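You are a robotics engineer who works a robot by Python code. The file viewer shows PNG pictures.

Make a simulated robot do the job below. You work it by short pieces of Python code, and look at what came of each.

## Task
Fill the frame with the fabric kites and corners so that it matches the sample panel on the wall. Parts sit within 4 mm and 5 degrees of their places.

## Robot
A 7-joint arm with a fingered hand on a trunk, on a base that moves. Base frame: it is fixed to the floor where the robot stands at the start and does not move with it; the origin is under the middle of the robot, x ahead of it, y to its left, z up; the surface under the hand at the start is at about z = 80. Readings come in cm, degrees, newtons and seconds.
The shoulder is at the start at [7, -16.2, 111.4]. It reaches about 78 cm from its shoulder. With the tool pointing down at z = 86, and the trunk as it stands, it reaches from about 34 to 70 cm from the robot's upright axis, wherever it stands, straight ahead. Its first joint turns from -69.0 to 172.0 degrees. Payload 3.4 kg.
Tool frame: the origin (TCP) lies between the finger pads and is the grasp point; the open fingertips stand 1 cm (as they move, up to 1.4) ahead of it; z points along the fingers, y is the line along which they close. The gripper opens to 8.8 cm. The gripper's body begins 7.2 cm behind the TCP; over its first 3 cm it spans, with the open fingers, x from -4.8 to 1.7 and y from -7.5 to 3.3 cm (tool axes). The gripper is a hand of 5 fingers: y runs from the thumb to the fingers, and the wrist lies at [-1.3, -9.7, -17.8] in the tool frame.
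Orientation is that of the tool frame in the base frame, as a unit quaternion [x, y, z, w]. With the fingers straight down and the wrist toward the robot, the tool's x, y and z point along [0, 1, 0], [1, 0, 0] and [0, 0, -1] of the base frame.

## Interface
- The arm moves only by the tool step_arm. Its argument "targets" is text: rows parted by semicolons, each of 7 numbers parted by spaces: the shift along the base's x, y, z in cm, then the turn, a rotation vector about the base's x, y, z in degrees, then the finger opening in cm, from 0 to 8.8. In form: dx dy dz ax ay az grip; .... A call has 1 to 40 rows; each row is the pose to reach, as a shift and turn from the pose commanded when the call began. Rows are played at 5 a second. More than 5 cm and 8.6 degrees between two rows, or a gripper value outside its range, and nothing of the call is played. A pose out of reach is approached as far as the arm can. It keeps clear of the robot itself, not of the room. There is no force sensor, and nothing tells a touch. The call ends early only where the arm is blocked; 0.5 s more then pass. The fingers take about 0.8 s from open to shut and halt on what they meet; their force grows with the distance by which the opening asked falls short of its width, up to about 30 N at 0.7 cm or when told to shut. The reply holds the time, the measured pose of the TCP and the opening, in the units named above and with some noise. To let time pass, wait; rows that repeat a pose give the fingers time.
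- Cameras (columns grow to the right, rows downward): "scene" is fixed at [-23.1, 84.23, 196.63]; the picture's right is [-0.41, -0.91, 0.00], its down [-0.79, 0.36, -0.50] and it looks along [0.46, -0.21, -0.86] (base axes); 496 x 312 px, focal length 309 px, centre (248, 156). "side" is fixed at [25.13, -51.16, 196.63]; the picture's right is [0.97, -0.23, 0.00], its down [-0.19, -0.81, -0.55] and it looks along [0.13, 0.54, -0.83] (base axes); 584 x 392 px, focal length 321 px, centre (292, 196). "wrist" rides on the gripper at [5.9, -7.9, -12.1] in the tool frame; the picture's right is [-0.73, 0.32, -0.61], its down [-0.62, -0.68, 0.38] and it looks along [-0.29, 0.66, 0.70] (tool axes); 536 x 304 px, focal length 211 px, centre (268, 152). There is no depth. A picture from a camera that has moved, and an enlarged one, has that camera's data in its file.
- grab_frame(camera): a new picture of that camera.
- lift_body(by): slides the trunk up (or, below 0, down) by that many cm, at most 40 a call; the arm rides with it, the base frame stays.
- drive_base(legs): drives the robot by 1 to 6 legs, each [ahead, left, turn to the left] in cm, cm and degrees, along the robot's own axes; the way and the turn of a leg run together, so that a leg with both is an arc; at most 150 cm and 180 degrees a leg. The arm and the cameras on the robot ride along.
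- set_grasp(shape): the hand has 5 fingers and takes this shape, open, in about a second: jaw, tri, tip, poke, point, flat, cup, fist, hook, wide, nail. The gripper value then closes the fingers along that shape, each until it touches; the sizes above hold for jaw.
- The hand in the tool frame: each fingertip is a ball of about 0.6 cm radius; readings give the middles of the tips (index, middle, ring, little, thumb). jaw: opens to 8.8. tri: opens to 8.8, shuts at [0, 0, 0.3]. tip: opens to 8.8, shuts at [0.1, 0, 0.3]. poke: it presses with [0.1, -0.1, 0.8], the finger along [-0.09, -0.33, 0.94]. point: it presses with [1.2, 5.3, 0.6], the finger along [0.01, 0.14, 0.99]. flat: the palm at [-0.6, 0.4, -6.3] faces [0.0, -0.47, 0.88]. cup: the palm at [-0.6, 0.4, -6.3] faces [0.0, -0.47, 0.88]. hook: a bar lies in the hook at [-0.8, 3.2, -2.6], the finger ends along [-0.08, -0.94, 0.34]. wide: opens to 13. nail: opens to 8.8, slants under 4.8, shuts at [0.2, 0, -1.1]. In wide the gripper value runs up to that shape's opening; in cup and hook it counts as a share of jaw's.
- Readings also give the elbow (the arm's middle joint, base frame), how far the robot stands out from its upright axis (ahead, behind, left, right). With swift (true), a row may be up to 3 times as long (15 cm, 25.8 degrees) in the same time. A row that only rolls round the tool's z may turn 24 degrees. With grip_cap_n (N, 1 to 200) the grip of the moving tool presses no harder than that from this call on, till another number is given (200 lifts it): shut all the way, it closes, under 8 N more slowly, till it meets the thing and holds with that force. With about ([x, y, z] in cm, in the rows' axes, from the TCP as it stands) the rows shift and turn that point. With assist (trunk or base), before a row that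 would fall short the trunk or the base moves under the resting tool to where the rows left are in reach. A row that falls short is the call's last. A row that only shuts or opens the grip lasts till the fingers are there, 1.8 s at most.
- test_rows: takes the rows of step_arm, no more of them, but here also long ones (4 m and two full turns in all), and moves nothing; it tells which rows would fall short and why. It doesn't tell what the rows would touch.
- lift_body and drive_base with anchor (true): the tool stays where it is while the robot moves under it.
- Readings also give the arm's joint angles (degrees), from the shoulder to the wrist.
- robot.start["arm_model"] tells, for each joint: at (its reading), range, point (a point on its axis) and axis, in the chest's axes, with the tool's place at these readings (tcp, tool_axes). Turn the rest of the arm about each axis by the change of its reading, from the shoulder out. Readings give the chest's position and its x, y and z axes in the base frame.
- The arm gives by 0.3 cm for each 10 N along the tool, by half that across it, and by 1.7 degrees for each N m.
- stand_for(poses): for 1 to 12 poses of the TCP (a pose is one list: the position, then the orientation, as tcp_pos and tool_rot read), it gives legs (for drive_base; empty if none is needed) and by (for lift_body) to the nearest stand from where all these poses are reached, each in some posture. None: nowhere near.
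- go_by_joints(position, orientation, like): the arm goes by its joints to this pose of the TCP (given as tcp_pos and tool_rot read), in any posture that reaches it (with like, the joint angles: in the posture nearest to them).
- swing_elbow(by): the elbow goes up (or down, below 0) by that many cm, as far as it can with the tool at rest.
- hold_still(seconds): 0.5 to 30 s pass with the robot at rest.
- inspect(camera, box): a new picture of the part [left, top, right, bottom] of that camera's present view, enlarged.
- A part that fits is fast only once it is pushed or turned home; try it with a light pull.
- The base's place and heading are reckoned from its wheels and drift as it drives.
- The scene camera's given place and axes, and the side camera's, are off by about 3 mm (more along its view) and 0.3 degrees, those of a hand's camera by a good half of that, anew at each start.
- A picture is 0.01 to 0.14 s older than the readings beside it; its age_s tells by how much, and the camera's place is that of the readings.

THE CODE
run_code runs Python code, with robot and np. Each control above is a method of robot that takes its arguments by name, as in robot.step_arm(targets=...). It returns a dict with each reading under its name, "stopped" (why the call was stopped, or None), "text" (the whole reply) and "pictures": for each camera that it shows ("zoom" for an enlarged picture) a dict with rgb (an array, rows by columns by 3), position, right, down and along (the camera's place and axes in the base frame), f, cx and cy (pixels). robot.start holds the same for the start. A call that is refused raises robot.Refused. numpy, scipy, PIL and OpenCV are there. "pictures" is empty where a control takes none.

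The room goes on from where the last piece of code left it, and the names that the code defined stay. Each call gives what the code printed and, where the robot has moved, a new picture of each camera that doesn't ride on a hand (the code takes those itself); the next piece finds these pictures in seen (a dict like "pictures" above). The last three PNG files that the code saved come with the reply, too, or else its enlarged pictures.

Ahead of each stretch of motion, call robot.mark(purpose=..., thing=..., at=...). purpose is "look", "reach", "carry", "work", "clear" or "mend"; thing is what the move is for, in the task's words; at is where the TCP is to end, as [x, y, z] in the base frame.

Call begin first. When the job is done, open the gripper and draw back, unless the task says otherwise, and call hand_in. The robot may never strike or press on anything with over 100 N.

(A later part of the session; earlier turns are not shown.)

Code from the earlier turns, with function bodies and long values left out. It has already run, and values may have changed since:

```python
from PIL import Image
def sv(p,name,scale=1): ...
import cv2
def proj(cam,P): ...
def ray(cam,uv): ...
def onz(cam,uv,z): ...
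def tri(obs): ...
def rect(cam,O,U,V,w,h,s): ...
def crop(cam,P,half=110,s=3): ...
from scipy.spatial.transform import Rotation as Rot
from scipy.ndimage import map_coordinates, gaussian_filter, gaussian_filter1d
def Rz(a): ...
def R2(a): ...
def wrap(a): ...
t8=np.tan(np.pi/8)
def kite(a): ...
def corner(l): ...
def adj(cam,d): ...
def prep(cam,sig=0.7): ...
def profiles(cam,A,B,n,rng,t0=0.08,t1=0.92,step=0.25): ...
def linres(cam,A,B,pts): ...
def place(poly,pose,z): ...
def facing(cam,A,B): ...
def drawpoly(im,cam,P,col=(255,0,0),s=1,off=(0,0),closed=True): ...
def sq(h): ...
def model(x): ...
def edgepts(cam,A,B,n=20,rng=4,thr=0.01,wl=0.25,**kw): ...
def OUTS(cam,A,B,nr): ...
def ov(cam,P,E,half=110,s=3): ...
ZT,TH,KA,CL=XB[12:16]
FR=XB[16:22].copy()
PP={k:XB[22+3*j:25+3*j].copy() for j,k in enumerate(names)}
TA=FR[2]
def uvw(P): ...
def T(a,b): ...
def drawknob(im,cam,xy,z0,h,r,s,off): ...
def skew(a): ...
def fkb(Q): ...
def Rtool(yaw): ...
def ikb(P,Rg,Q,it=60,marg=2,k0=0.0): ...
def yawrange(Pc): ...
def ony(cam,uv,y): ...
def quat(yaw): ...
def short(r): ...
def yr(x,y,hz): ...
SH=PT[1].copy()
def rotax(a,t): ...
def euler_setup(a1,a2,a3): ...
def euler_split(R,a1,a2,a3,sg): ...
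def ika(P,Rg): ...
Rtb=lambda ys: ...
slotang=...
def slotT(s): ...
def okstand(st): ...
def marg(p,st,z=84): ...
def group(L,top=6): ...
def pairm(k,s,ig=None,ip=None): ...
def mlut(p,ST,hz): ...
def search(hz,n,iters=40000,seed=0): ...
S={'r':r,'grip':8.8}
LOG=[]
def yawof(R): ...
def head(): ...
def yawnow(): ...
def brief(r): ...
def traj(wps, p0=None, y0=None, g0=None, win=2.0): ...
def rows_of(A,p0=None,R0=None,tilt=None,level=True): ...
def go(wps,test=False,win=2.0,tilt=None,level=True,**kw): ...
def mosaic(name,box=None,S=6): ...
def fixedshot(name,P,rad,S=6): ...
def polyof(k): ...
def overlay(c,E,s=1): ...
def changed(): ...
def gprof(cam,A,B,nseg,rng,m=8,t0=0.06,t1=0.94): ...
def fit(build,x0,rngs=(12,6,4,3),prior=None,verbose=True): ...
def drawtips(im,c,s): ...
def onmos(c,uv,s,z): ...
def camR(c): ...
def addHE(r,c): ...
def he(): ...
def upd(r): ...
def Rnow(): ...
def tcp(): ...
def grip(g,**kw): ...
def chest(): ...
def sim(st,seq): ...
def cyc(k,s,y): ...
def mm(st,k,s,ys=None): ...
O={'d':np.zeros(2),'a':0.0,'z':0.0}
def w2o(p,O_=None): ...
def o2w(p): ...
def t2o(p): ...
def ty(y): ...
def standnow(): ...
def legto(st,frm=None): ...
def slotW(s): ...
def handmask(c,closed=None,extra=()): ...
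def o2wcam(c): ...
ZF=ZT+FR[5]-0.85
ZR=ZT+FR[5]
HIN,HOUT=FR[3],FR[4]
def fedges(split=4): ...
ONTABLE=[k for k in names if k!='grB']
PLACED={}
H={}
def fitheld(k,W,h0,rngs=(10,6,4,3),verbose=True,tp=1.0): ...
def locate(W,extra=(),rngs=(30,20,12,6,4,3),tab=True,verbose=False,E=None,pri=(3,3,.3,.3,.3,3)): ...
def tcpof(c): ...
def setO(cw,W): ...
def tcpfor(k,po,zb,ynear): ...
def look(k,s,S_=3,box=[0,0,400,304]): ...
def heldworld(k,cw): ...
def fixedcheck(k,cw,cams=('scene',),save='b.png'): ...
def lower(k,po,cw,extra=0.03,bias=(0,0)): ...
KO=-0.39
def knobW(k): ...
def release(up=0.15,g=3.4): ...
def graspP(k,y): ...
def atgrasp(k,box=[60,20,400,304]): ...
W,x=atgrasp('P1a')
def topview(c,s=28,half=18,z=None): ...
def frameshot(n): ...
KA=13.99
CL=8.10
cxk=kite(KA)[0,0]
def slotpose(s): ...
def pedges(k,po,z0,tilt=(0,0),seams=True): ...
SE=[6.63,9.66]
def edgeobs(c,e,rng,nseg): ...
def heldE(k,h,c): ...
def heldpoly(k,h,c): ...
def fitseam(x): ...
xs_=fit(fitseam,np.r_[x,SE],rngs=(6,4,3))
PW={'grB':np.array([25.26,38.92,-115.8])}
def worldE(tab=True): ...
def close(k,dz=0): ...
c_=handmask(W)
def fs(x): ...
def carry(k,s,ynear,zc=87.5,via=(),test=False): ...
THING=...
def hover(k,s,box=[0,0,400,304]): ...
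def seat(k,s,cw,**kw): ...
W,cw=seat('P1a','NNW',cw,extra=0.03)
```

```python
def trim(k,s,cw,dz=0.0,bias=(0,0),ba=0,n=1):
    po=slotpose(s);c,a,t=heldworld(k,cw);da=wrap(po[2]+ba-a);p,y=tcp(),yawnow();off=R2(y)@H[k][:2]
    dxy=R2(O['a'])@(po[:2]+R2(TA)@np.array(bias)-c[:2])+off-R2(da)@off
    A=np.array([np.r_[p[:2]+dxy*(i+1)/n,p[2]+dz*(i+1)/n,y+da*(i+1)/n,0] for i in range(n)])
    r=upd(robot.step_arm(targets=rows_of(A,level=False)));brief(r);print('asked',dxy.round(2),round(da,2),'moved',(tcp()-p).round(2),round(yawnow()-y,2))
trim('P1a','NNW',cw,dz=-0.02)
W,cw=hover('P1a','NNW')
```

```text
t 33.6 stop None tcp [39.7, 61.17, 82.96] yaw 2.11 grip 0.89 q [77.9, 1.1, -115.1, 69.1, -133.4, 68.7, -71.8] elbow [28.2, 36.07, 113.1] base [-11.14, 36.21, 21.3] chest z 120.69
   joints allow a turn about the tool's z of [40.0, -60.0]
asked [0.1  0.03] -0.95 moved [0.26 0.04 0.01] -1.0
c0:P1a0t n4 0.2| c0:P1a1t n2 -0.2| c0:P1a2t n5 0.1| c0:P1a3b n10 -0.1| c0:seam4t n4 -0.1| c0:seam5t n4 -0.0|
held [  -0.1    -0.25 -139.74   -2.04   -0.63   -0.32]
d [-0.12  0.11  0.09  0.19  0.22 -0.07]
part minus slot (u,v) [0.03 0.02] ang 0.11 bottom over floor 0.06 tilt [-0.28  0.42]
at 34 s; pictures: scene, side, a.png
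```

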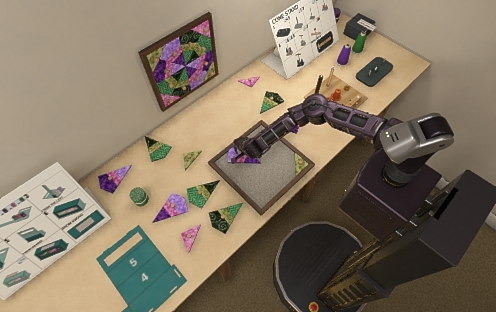

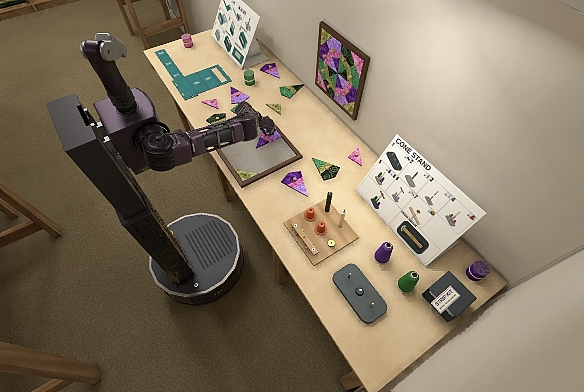

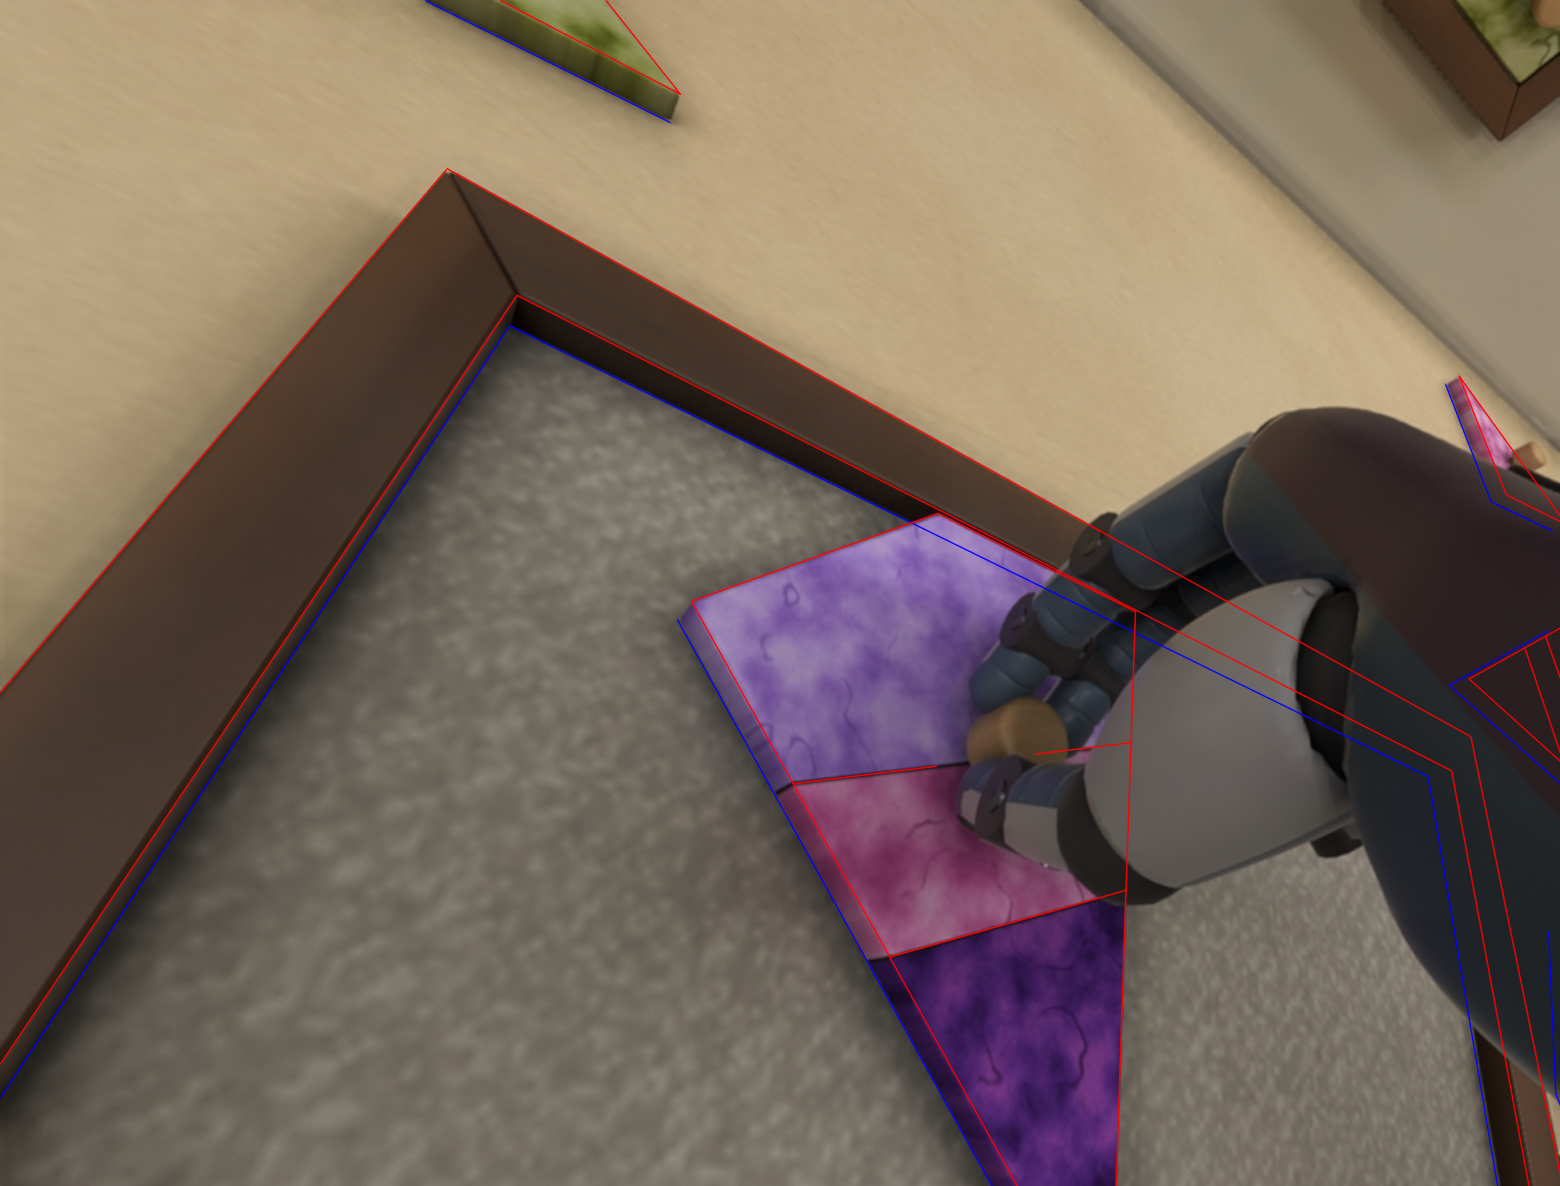

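```python
def letgo(k,s,up=0):
    robot.mark(purpose='clear',thing=THING[k[:2]],at=(tcp()+[0,0,4]).round(1).tolist())
    release(up)
    W=mosaic('wrist',[0,0,400,304],3);H[k]=fitheld(k,W,H[k],rngs=(15,10,6,4,3))
    cw,d=locate(W,[heldpoly(k,H[k],W)],rngs=(15,10,6,4,3),pri=(.5,.5,.3,.2,.2,.5));c,a,t=heldworld(k,cw);sp=slotpose(s)
    print('d',d.round(2),'released: minus slot (u,v)',(R2(-TA)@(c[:2]-sp[:2])).round(2),'ang',round(wrap(a-sp[2]),2),'bottom over floor',round(c[2]-ZF,2),'tilt',t.round(2))
    PW[k]=np.r_[c[:2],a];PLACED[k]=s;Image.fromarray(W['rgb']).save('a.png');return W,cw
W,cw=letgo('P1a','NNW')
```

```text
t 34.9 stop None tcp [39.66, 61.16, 82.93] yaw 2.11 grip 3.46 q [77.9, 1.1, -115.1, 69.1, -133.4, 68.7, -71.8] elbow [28.14, 36.26, 112.68] base [-11.14, 36.21, 21.3] chest z 120.69
   joints allow a turn about the tool's z of [40.0, -60.0]
c0:P1a0t n3 0.1| c0:P1a2t n5 0.0| c0:P1a3b n10 0.0| c0:seam5t n4 -0.1|
d [-0.12  0.12  0.09  0.18  0.23 -0.06] released: minus slot (u,v) [0.01 0.03] ang 0.32 bottom over floor 0.03 tilt [0.27 0.23]
at 35 s; pictures: scene, side, a.png
```

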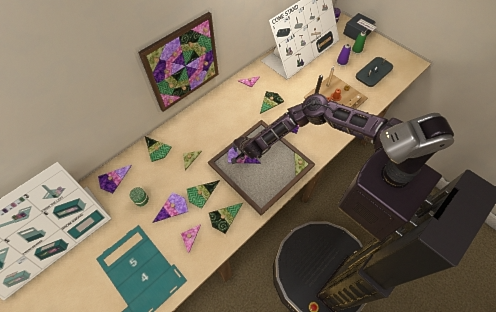

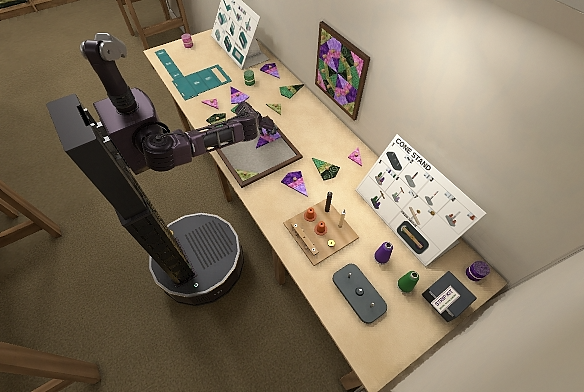

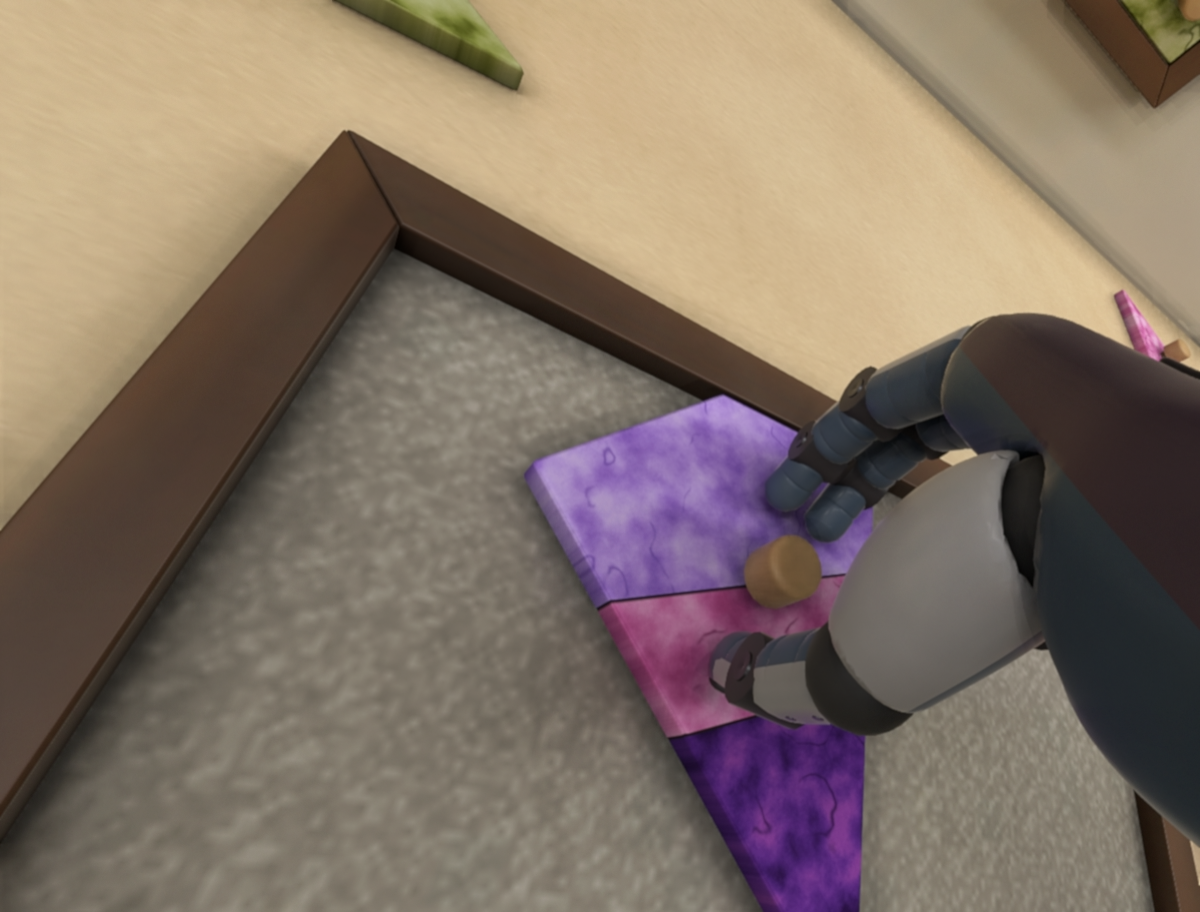

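```python
def blendO(cw,W,w=0.5):
    o=dict(O);pw,_=tcpof(cw);po,_=tcpof(W);setO(cw,W);O['d']=o['d']*(1-w)+O['d']*w;O['a']=o['a']*(1-w)+O['a']*w;O['z']=o['z']*(1-w)+(po[2]-pw[2])*w
def graspP(k,y):
    return np.r_[w2o(knobW(k))-R2(y)@[0.08,0.0],ZT+2.03+O['z']]
def reach(k,yt,zc=87.3,via=(),test=False):
    y=ty(yt);P=graspP(k,y);p=tcp();y0=yawnow();d=P[:2]-p[:2];L=np.linalg.norm(d);f=min(0.25,4/L)
    robot.mark(purpose='reach',thing=THING[k[:2]],at=P.round(1).tolist())
    wp=[(p+[0,0,2.4],y0,3.4,1.5),(np.r_[p[:2]+d*f,zc],y0+(y-y0)*0.08,3.6,3.2)]+list(via)+[(np.r_[P[:2]-d*f*.6,zc-.3],y,3.6,4.0),(P+[0,0,2.6],y,3.6,2.5),(P,y,3.6,1.3)]
    return go(wp,win=1.6,test=test)
blendO(cw,W)
r=reach('G1a',-15)
W,x=atgrasp('G1a')
```

```text
O [0.24 0.76] 0.4 dz -0.04
t 38.4 stop None tcp [62.03, 34.93, 82.0] yaw 4.46 grip 3.54 q [73.7, 24.6, -111.1, 34.2, -104.8, 31.7, -133.1] elbow [30.67, 23.3, 111.48] base [-11.13, 36.21, 21.3] chest z 120.72
   joints allow a turn about the tool's z of [20.0, -10.0]
c0:G1a0b n13 -0.0| c0:G1a3t n10 -0.0| c0:seam4t n5 0.1| c0:seam5t n2 -1.0|
part [ 61.92  35.23 120.06  80.06] expected [ 62.01  35.4  119.95] knob in hand frame [ 0.04 -0.16] z -1.93
at 38 s; pictures: scene, side, a.png
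```

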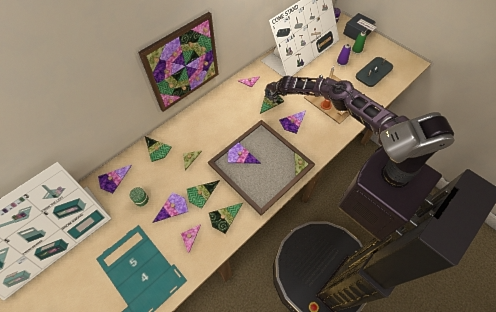

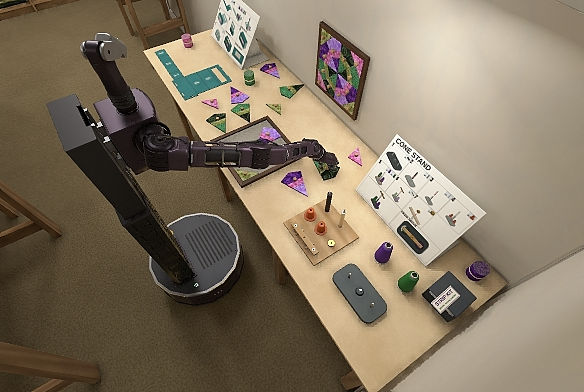

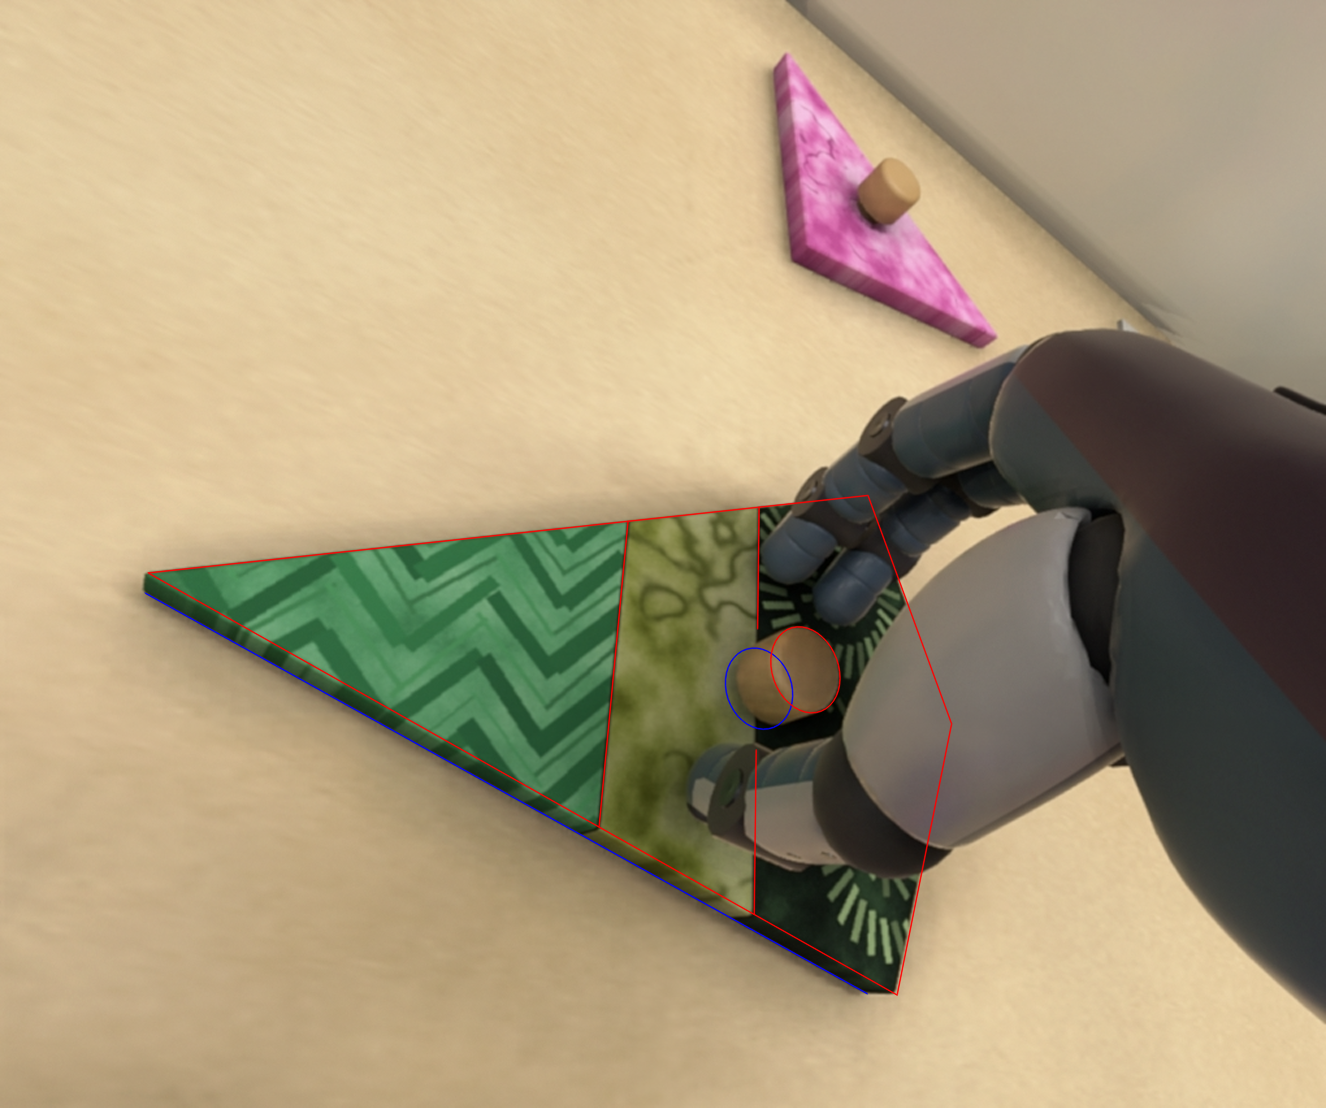

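```python
W=close('G1a')
assert S['r']['grip_width']>0.4
r=carry('G1a','NNE',ty(42))
W,cw=hover('G1a','NNE')
fixedcheck('G1a',cw,('scene','side'))
```

```text
t 39.9 stop None tcp [62.04, 34.93, 82.05] yaw 4.46 grip 0.79 q [73.8, 24.7, -111.1, 34.3, -104.9, 31.7, -133.0] elbow [30.67, 23.3, 111.48] base [-11.13, 36.21, 21.3] chest z 120.72
   joints allow a turn about the tool's z of [20.0, -10.0]
[[0.73, 0.63, 0.38], [-0.68, 1.1, 0.22], [-2.07, -0.73, -4.59], [-3.01, -0.74, -5.17], [0.02, -1.53, 0.37]]
c0:G1a0b n13 0.0| c0:G1a1t n2 0.0| c0:G1a3t n10 -0.0| c0:seam4t n5 0.2| c0:seam6t n3 -0.1|
held [ -0.24   0.21 115.76  -1.98   0.94  -0.33]
t 43.3 stop None tcp [42.27, 54.08, 84.24] yaw 61.62 grip 0.74 q [85.0, 25.2, -119.8, 81.8, -116.4, 24.3, -141.5] elbow [31.75, 23.84, 115.99] base [-11.14, 36.21, 21.3] chest z 119.89
   joints allow a turn about the tool's z of [120.0, 0.0]
c0:G1a0b n12 -0.0| c0:G1a1t n2 1.3| c0:G1a3t n9 -0.0| c0:seam6t n2 -2.0|
held [ -0.22   0.24 115.2   -2.08   1.91  -0.3 ]
d [ 0.19 -0.1   0.2  -0.05  0.2   0.07]
part minus slot (u,v) [ 0.02 -0.04] ang -0.36 bottom over floor 1.32 tilt [ 1.93 -1.33]
c0:G1a0t n13 -0.6| c0:G1a1t n5 1.1| c0:G1a2t n4 -0.5| c0:G1a3b n12 -0.7| c0:seam4t n5 0.2| c0:seam5t n4 -1.4| c0:seam6t n4 -0.1|
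scene minus wrist [ 0.11  0.04 -0.61]
c0:G1a0b n10 -0.4| c0:G1a1b n5 0.6| c0:G1a2t n5 1.1| c0:G1a3t n6 0.0| c0:seam4t n3 -0.1| c0:seam5t n3 0.4| c0:seam6t n4 -0.3|
side minus wrist [ 0.25 -0.17 -0.53]
at 43 s; pictures: scene, side, a.png, b.png
```

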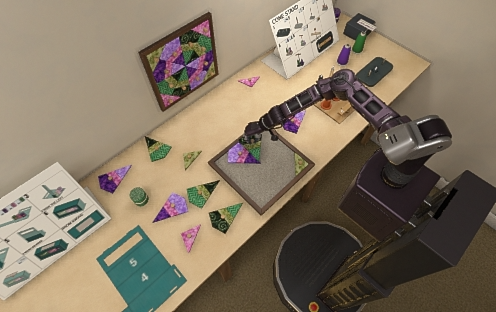

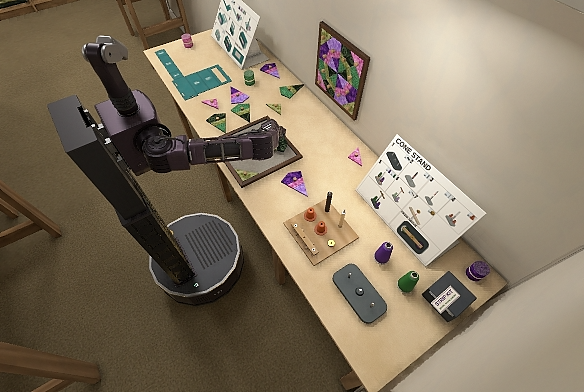

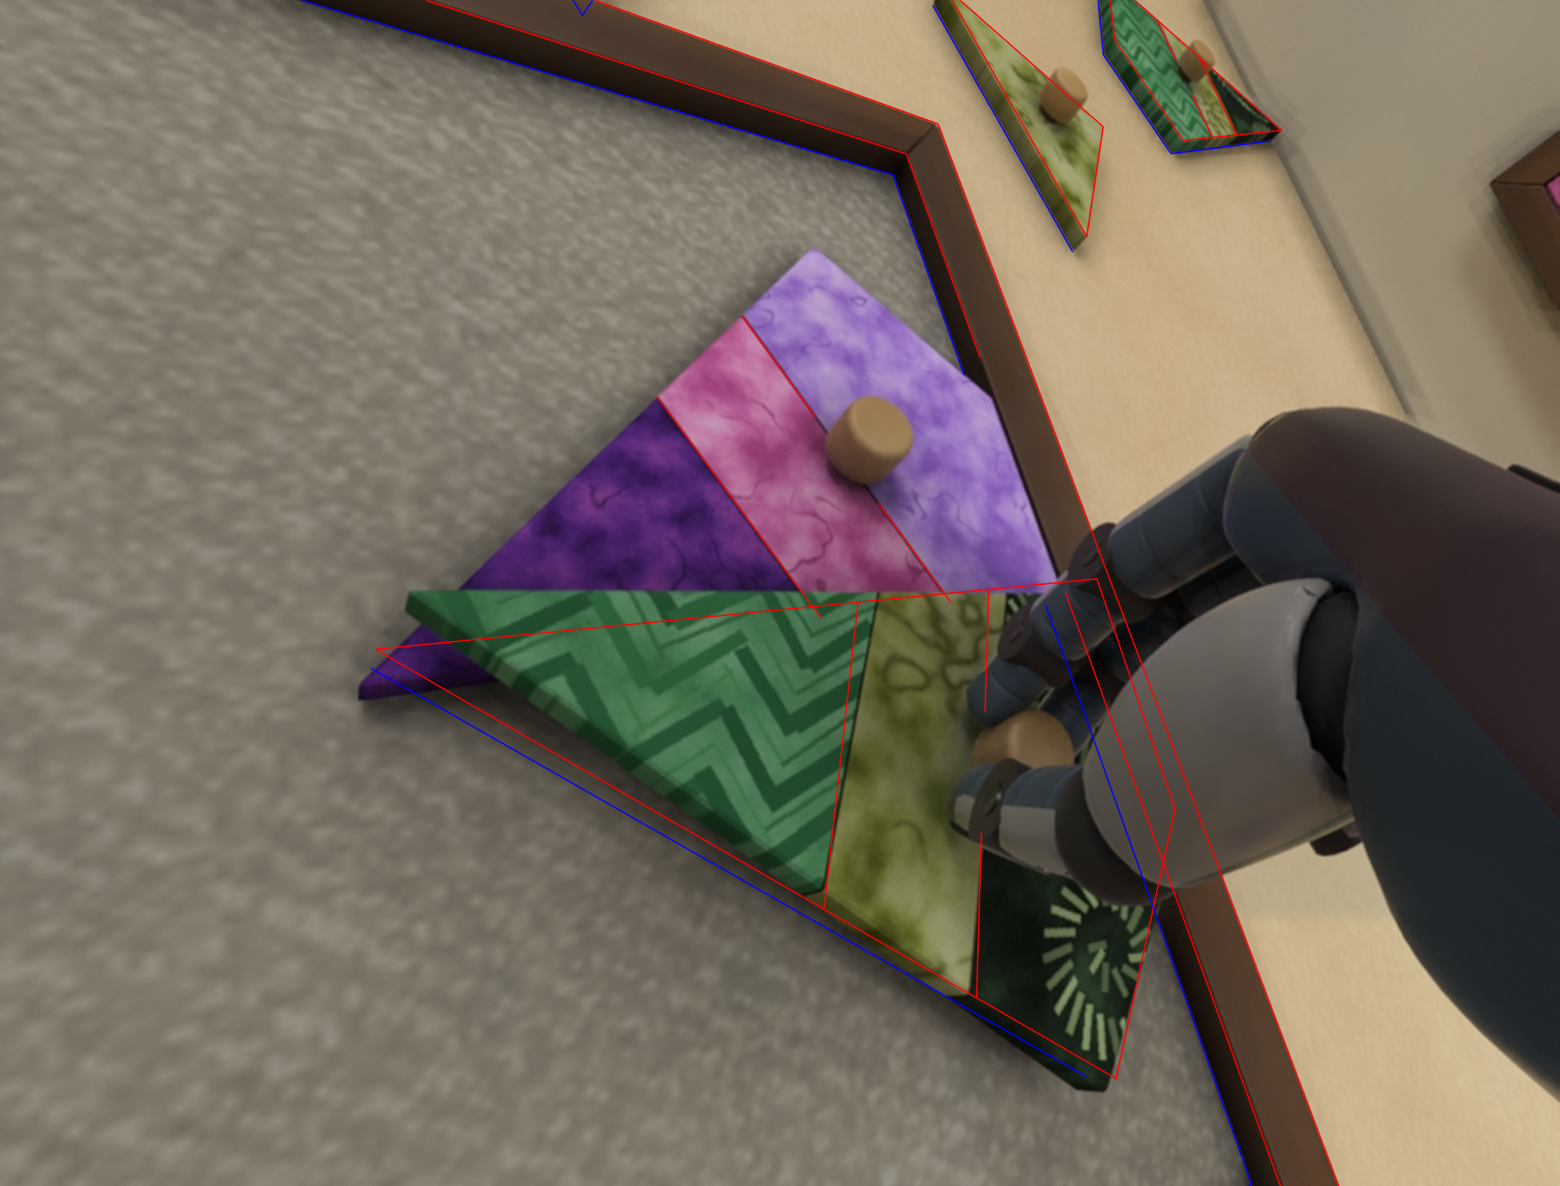

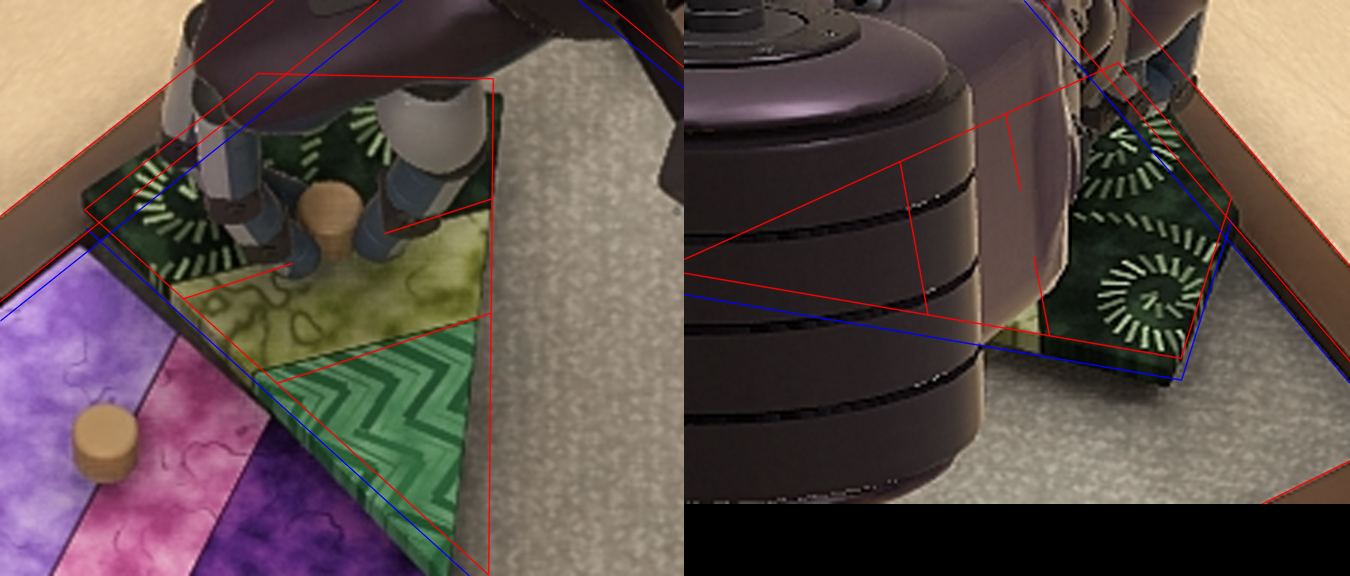

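```python
def score(c,E):
    s=0
    for e in E:
        if min((e[1]-c['position'])@c['along'],(e[2]-c['position'])@c['along'])<1.5:continue
        n=int(max(4,np.linalg.norm(e[1]-e[2])));P,nr,ss,G,ok=gprof(c,e[1],e[2],n,2.0);g=np.sqrt(G[:,6:11].max(1))
        if e[0]!='seam' and facing(c,e[1],e[2]) and e[3] is not None:
            G2=gprof(c,e[3],e[4],n,2.0)[3];g=(g+np.sqrt(G2[:,6:11].max(1)))/2*1.3
        s+=(g*ok).sum()*np.linalg.norm(e[1]-e[2])/n
    return s
def fitheld(k,W,h0,rngs=(10,6,4,3),verbose=True,tp=4.0):
    c=handmask(W);best=None;ko=np.array([KO,0]) if k[0] in'PG' else np.zeros(2)
    kn0=h0[:2]+R2(h0[2])@ko
    def pri(x):
        kn=x[:2]+R2(x[2])@ko+np.radians([x[5],-x[4]])*0.9
        return np.r_[(kn-kn0)/0.15,(x[3]-h0[3])/0.1,(x[4:6]-h0[4:6])/tp]*0.7
    for da in(0,-2.5,2.5,-5,5,-8,8):
        h=h0.copy();h[2]+=da;h[:2]=kn0-R2(h[2])@ko
        x=fit(lambda x:[(c,heldE(k,x,c))],h,rngs=(18,10,6,4,3),prior=pri,verbose=False);s=score(c,heldE(k,x,c))
        if best is None or s>best[0]+0.01:best=(s,x)
    x=fit(lambda x:[(c,heldE(k,x,c))],best[1],rngs=(3,),prior=pri,verbose=verbose);print('score',round(best[0],1));return x
def rehover(k,s,W):
    H[k]=fitheld(k,W,H[k]);print('held',H[k].round(2))
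    cw,d=locate(W,[heldpoly(k,H[k],W)],rngs=(15,10,6,4,3),pri=(.5,.5,.3,.2,.2,.5));print('d',d.round(2))
    c,a,t=heldworld(k,cw);sp=slotpose(s)
    print('part minus slot (u,v)',(R2(-TA)@(c[:2]-sp[:2])).round(2),'ang',round(wrap(a-sp[2]),2),'bottom over floor',round(c[2]-ZF,2),'tilt',t.round(2))
    Image.fromarray(overlay(cw,worldE()+heldE(k,H[k],cw),1.3)).save('a.png');return cw
def fixedcheck(k,cw,cams=('scene',),save='b.png'):
    c,a,t=heldworld(k,cw);ims=[];tl=(-t[1],t[0])
    for n in cams:
        C=fixedshot(n,c,10 if k[0] in'PG' else 7)
        x=fit(lambda x:[(C,pedges(k,x,c[2],tl))],np.r_[c[:2],a],rngs=(4,3,2));print(n,'minus wrist',(x-np.r_[c[:2],a]).round(2))
        ims.append(overlay(C,pedges(k,np.r_[c[:2],a],c[2],tl)+fedges(1),3))
    h=max(i.shape[0] for i in ims);Image.fromarray(np.hstack([cv2.copyMakeBorder(i,0,h-i.shape[0],0,0,0) for i in ims])).save(save)
print(S['r']['fingertips'])
H['G1a']=np.array([-0.24,0.21,115.76,-1.98,0.94,-0.33])
cw=rehover('G1a','NNE',W);fixedcheck('G1a',cw)
```

```text
[[0.67, 0.74, 0.3], [-0.81, 1.01, 0.38], [-2.1, -0.43, -5.45], [-2.98, -0.5, -5.91], [-0.02, -1.23, 0.27]]
c0:G1a0b n13 0.2| c0:G1a1t n3 0.0| c0:G1a3t n9 -0.0| c0:seam4t n5 0.3| c0:seam6t n3 -0.2|
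score 154.6
held [ -0.16   0.18 110.46  -1.94   2.65   0.07]
d [ 0.19 -0.1   0.2  -0.05  0.2   0.07]
part minus slot (u,v) [ 0.11 -0.04] ang -5.09 bottom over floor 1.47 tilt [ 2.76 -1.36]
c0:G1a0b n13 -0.7| c0:G1a1t n5 0.9| c0:G1a2t n4 -0.2| c0:G1a3b n13 -0.3| c0:seam4t n5 0.3| c0:seam5t n4 0.1| c0:seam6t n4 -0.4|
scene minus wrist [-0.09  0.21 -0.7 ]
at 43 s; pictures: a.png, b.png
```

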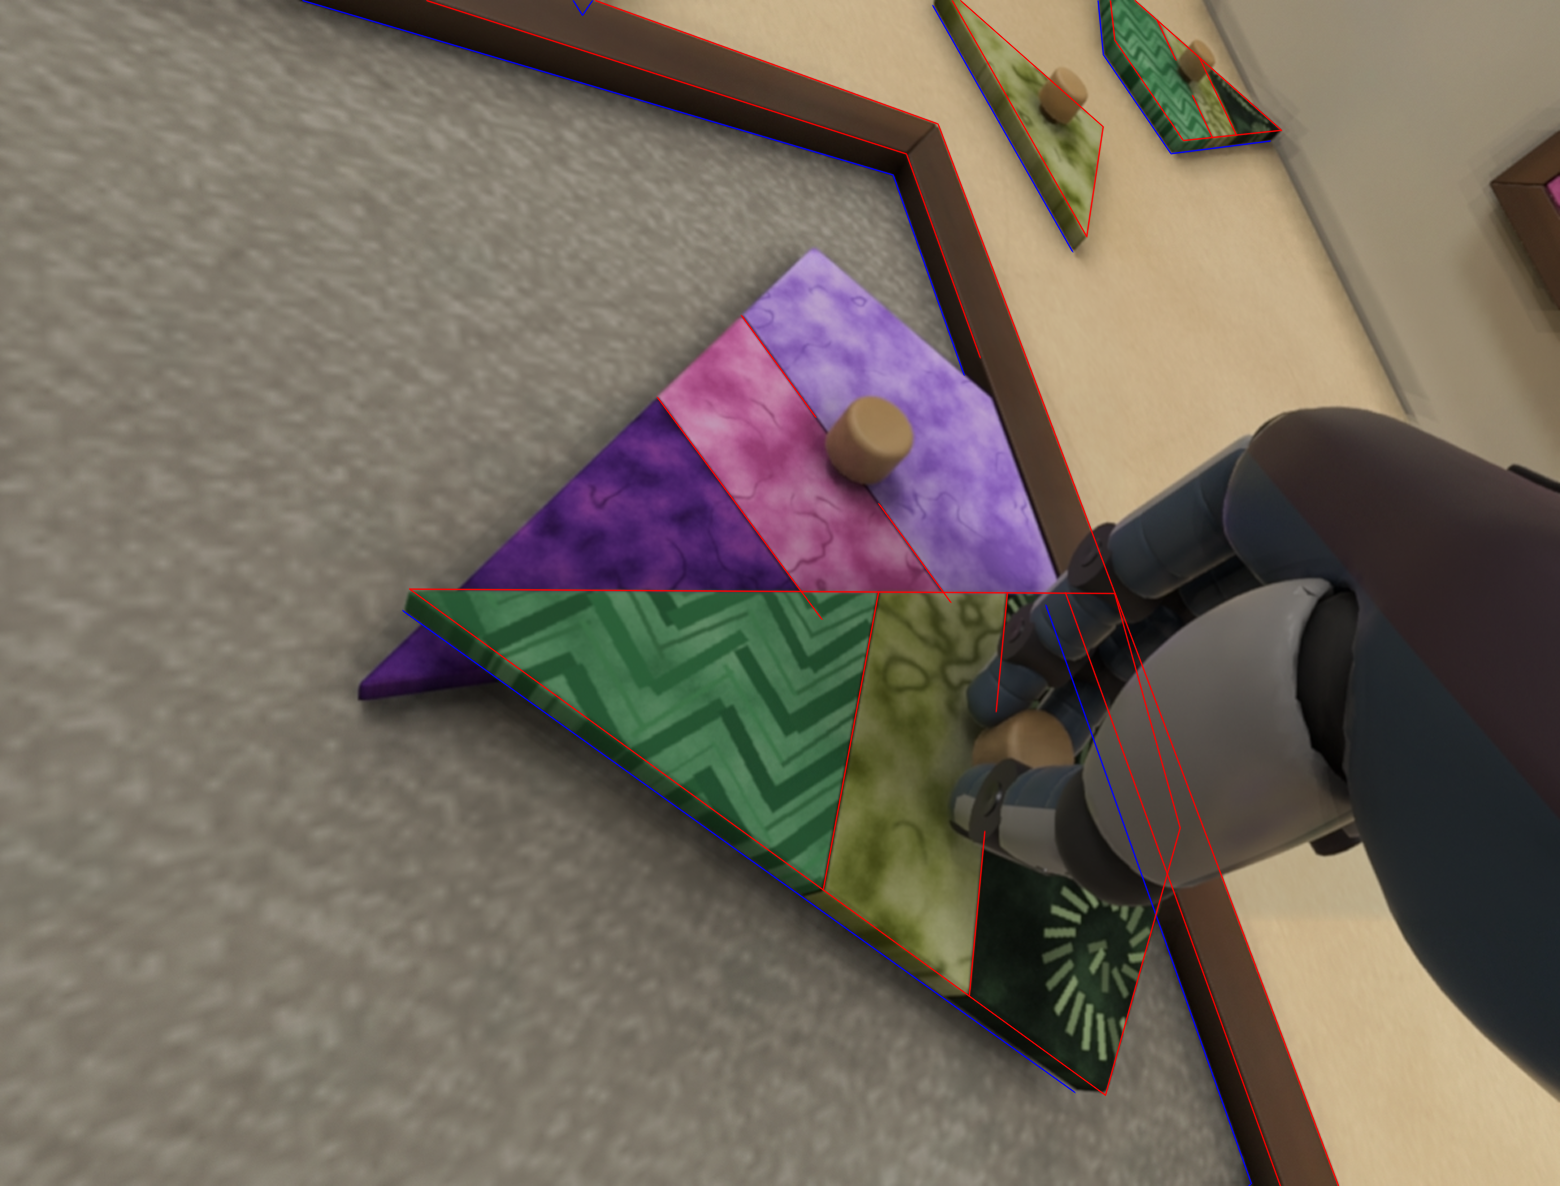

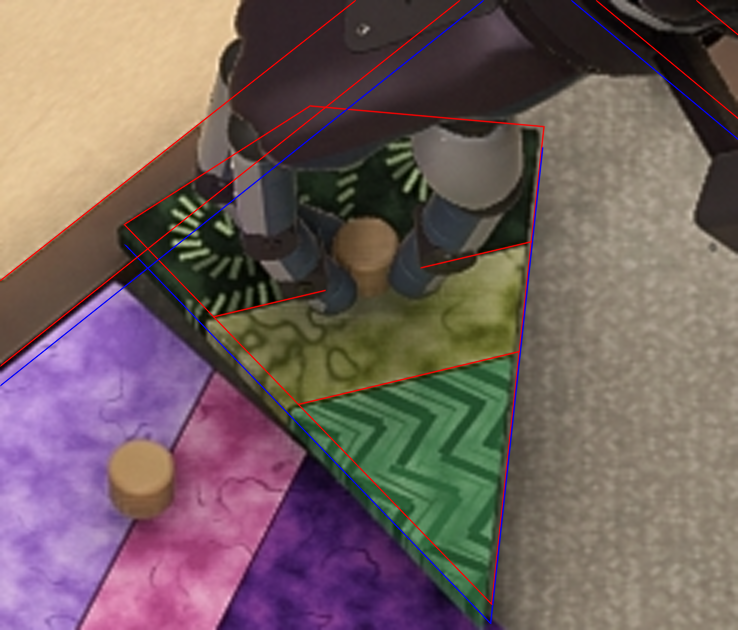

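```python
def armmask(C,cw):
    p,R=tcpof(cw);M=np.zeros(C['rgb'].shape[:2],np.uint8);ft=np.array(S['r']['fingertips'])
    def cap(a,b,r):
        for t in np.linspace(0,1,max(2,int(np.linalg.norm(b-a)/r*3))):
            P=a+(b-a)*t;uv=proj(C,P);cv2.circle(M,(int(uv[0]),int(uv[1])),int(r*1.08*C['f']/((P-C['position'])@C['along'])),1,-1)
    T_=lambda v:p+R@np.array(v,float)
    for i in(0,1):cap(T_(ft[i]),T_([ft[i][0],ft[i][1]*.5+2,-2.2]),.95);cap(T_([ft[i][0],ft[i][1]*.5+2,-2.2]),T_([ft[i][0],2.4,-6.5]),1.15)
    cap(T_(ft[4]),T_([0,ft[4][1]*.6-1.6,-3]),1.0);cap(T_([0,ft[4][1]*.6-1.6,-3]),T_([0,-3,-7]),1.6)
    cap(T_([-3,1.5,-4.5]),T_([-3,1.5,-7]),1.9);cap(T_([-1.4,0,-8.5]),T_([-1.3,-5,-12]),3.6);cap(T_([-1.3,-6,-13]),T_([-1.3,-9.7,-17.8]),4.8)
    cap(T_([6.2,-8.8,-13]),T_([0,-9,-16]),2.2)
    el=np.array(S['r']['elbow']);el=np.r_[o2w(el),el[2]];cp,ch=chest();sh=np.r_[o2w(cp[:2]+R2(ch)@SH[:2]),cp[2]]
    cap(T_([-1.3,-9.7,-17.8]),el,5.6);cap(el,sh,6.5)
    C=dict(C);prep(C);C['mask']=M;return C
def joint(k,s,W,cw,cams=('scene','side'),save=True,infr=False):
    c,a,t=heldworld(k,cw);Cs=[handmask(cw)]+[armmask(fixedshot(n,c,10.5 if k[0] in'PG' else 7),cw) for n in cams]
    x0=np.r_[c[:2],a,c[2],-t[1],t[0]]
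    def E_(x):
        E=pedges(k,x,x[3],x[4:6]);return E
    x=fit(lambda x:[(C,E_(x)) for C in Cs],x0,rngs=(6,4,3,2.5),prior=lambda x:(x-x0)/[.3,.3,2,.3,3,3],verbose=True)
    print('joint minus wrist',(x-x0).round(2))
    p,R=tcpof(cw);Rl=R@Rtool(0).T;cc=Rl.T@(np.r_[x[:2],x[3]]-p);Rp=Rl.T@Rot.from_rotvec(np.radians([x[4],x[5],0])).as_matrix()@Rz(x[2])
    H[k]=np.r_[cc[:2],np.degrees(np.arctan2(Rp[1,0],Rp[0,0])),cc[2],-np.degrees(Rp[1,2]),np.degrees(Rp[0,2])]
    c,a,t=heldworld(k,cw);sp=slotpose(s)
    print('JOINT minus slot (u,v)',(R2(-TA)@(c[:2]-sp[:2])).round(2),'ang',round(wrap(a-sp[2]),2),'bottom over floor',round(c[2]-ZF,2),'tilt',t.round(2),'H',H[k].round(2))
    ims=[overlay(C,E_(x),3) for C in Cs[1:]]
    for im,C in zip(ims,Cs[1:]):im[cv2.resize(C['mask'],im.shape[1::-1],interpolation=cv2.INTER_NEAREST)>0]//=2
    h=max(i.shape[0] for i in ims);Image.fromarray(np.hstack([cv2.copyMakeBorder(i,0,h-i.shape[0],0,0,0) for i in ims])).save('b.png')
    Image.fromarray(overlay(cw,worldE()+E_(x),1.1)).save('a.png');return x
xj=joint('G1a','NNE',W,cw)
```

```text
c0:G1a0b n13 -0.5| c0:G1a1t n3 -0.0| c0:G1a3t n10 -0.1| c1:G1a0b n10 0.2| c1:G1a2t n2 0.1| c1:G1a3b n13 -1.3| c1:seam4t n5 1.0| c1:seam5t n3 0.1| c2:G1a1b n5 -0.6| c2:G1a2t n3 -0.5|
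joint minus wrist [-0.02  0.09 -0.71 -0.12 -1.14 -2.06]
JOINT minus slot (u,v) [0.13 0.04] ang -5.8 bottom over floor 1.35 tilt [ 0.7  -0.22] H [ -0.09   0.23 109.77  -2.06   0.3    0.08]
at 43 s; pictures: b.png, a.png
```

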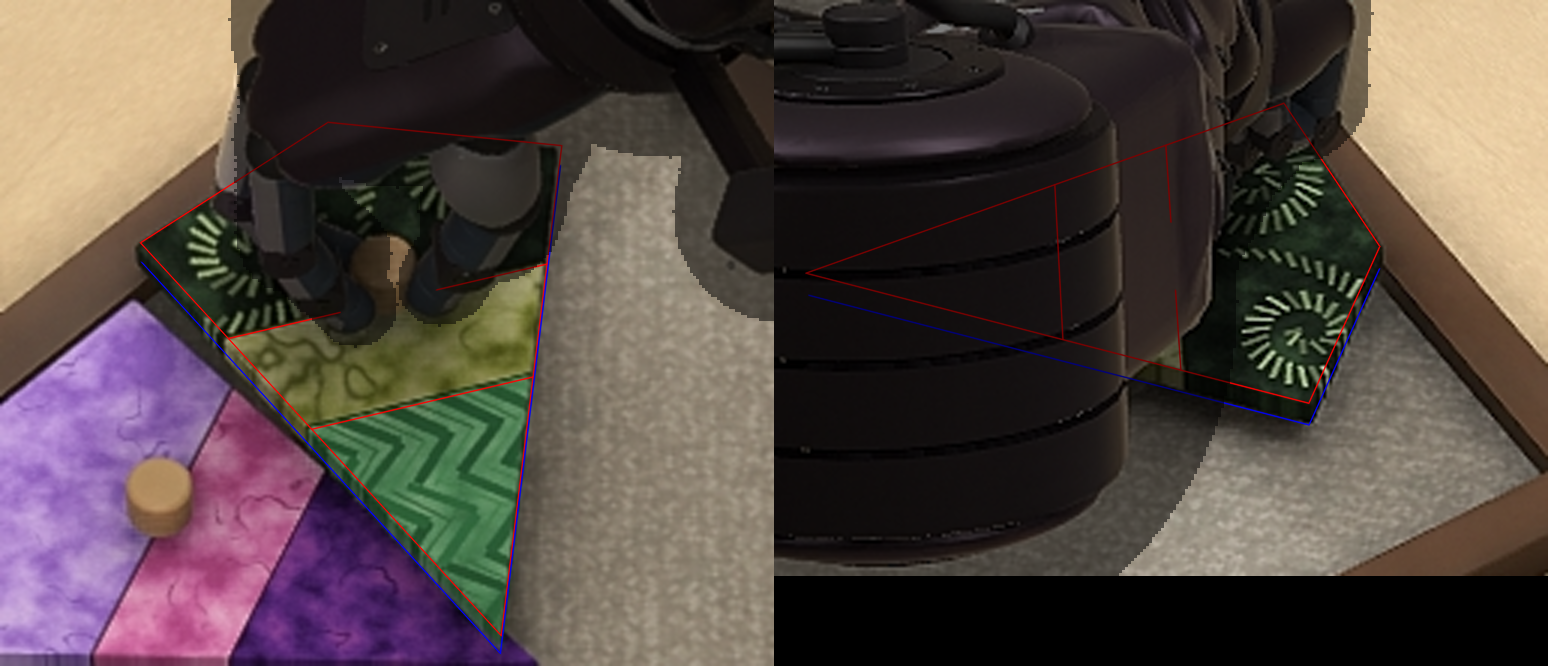

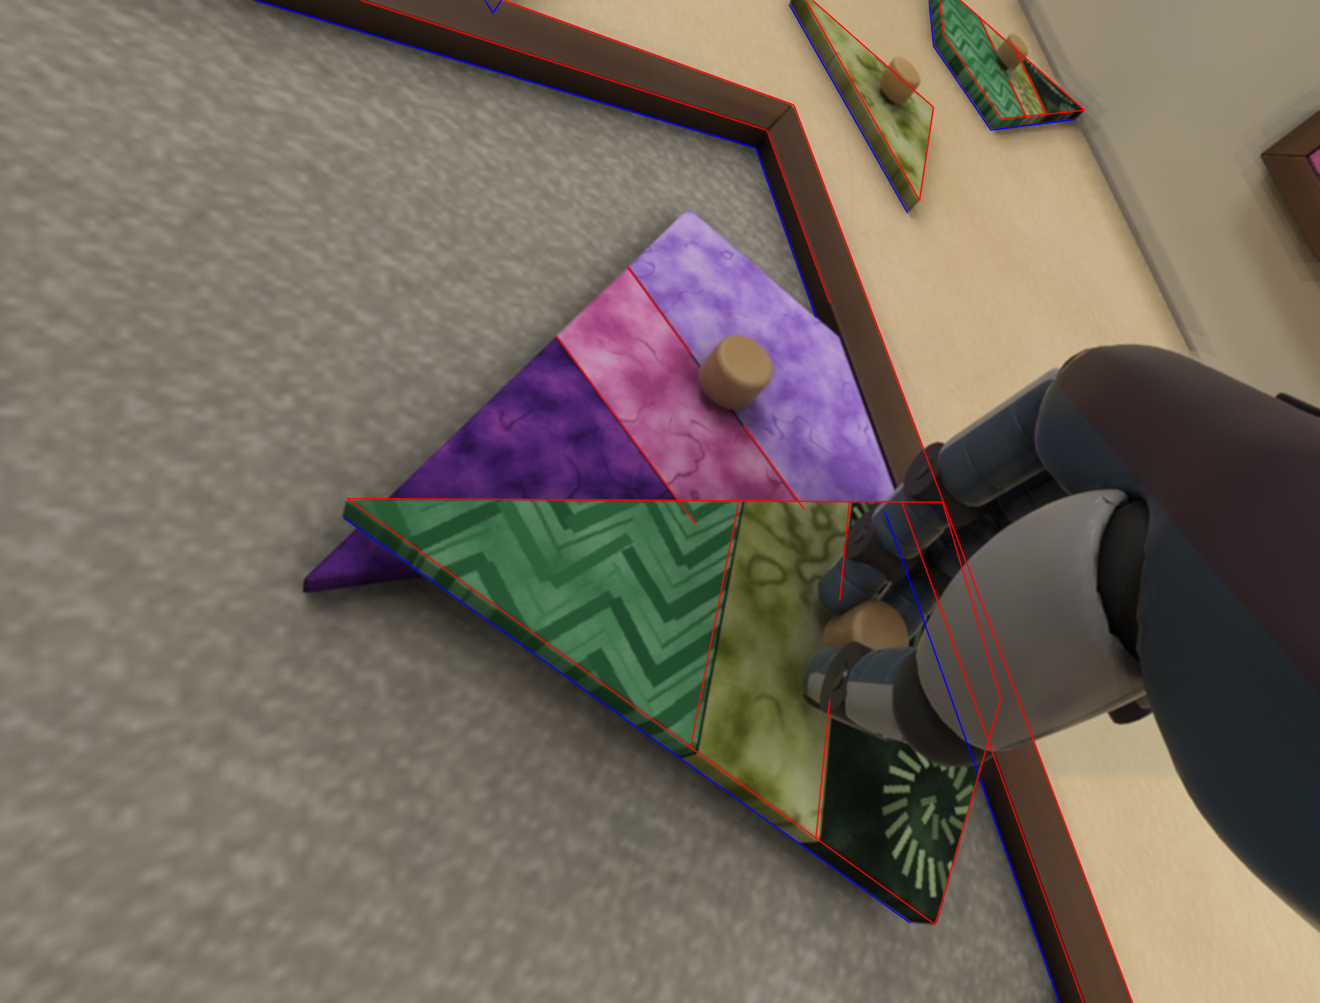

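```python
def lower(k,po,cw,extra=0.03,bias=(0,0),to=None):
    c,a,t=heldworld(k,cw);da=wrap(po[2]-a);p,y=tcp(),yawnow();off=R2(y)@H[k][:2]
    dxy=R2(O['a'])@(po[:2]+R2(TA)@np.array(bias)-c[:2])+off-R2(da)@off;dz=(ZF-extra if to is None else to)-c[2];print('corr',dxy.round(2),round(da,2),round(dz,2))
    free=max(0,c[2]-ZR-0.2);A=[]
    if abs(da)>2:A.append(np.r_[p[:2]+dxy*.6,p[2]-free*0.3,y+da*.6,0])
    A+=[np.r_[p[:2]+dxy,p[2]-free*0.7,y+da,0]]
    if to is None:
        z1=p[2]-free-0.15;A.append(np.r_[p[:2]+dxy,z1,y+da,0])
        for f in(0.4,0.8,1.0):A.append(np.r_[p[:2]+dxy,z1+(p[2]+dz-z1)*f,y+da,0])
    else:A.append(np.r_[p[:2]+dxy,p[2]+dz,y+da,0])
    r=upd(robot.step_arm(targets=rows_of(np.array(A),level=False)));brief(r);LOG.append(r);print('moved',(tcp()-p).round(2),round(yawnow()-y,2));return r
r=lower('G1a',slotpose('NNE'),cw,extra=0.05,bias=(-0.03,-0.05))
W,cw=hover('G1a','NNE');xj=joint('G1a','NNE',W,cw)
```

```text
corr [-0.12 -0.12] 5.8 -1.4
t 44.9 stop None tcp [42.15, 53.88, 82.94] yaw 67.51 grip 0.65 q [85.1, 23.7, -123.7, 78.1, -103.3, 18.1, -157.2] elbow [31.71, 24.45, 116.25] base [-11.13, 36.21, 21.3] chest z 119.9
   joints allow a turn about the tool's z of [0.0, 0.0]
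moved [-0.1  -0.14 -1.21] 5.79
c0:G1a0b n13 -0.2| c0:G1a1t n3 -0.2| c0:G1a3t n10 -0.1| c0:seam4t n5 0.2| c0:seam6t n3 -0.3|
score 162.0
held [ -0.16   0.19 111.85  -1.92   0.48  -0.52]
d [ 0.17 -0.19  0.08  0.    0.22  0.13]
part minus slot (u,v) [-0.09 -0.21] ang 2.13 bottom over floor 0.17 tilt [ 0.76 -0.89]
c0:G1a0b n13 -0.3| c0:G1a1t n3 -0.1| c0:G1a3t n10 -0.2| c1:G1a0t n9 1.0| c1:G1a2t n3 -2.3| c1:G1a3b n13 -0.1| c1:seam4t n5 1.3| c1:seam5t n3 -0.1| c2:G1a0b n2 0.9| c2:G1a1b n5 -1.1|
joint minus wrist [-0.05  0.05 -0.79 -0.08 -0.24 -2.55]
JOINT minus slot (u,v) [-0.11 -0.14] ang 1.32 bottom over floor 0.09 tilt [-1.79 -0.65] H [ -0.13   0.25 111.06  -2.    -1.96  -1.28]
at 45 s; pictures: scene, side, b.png, a.png
```

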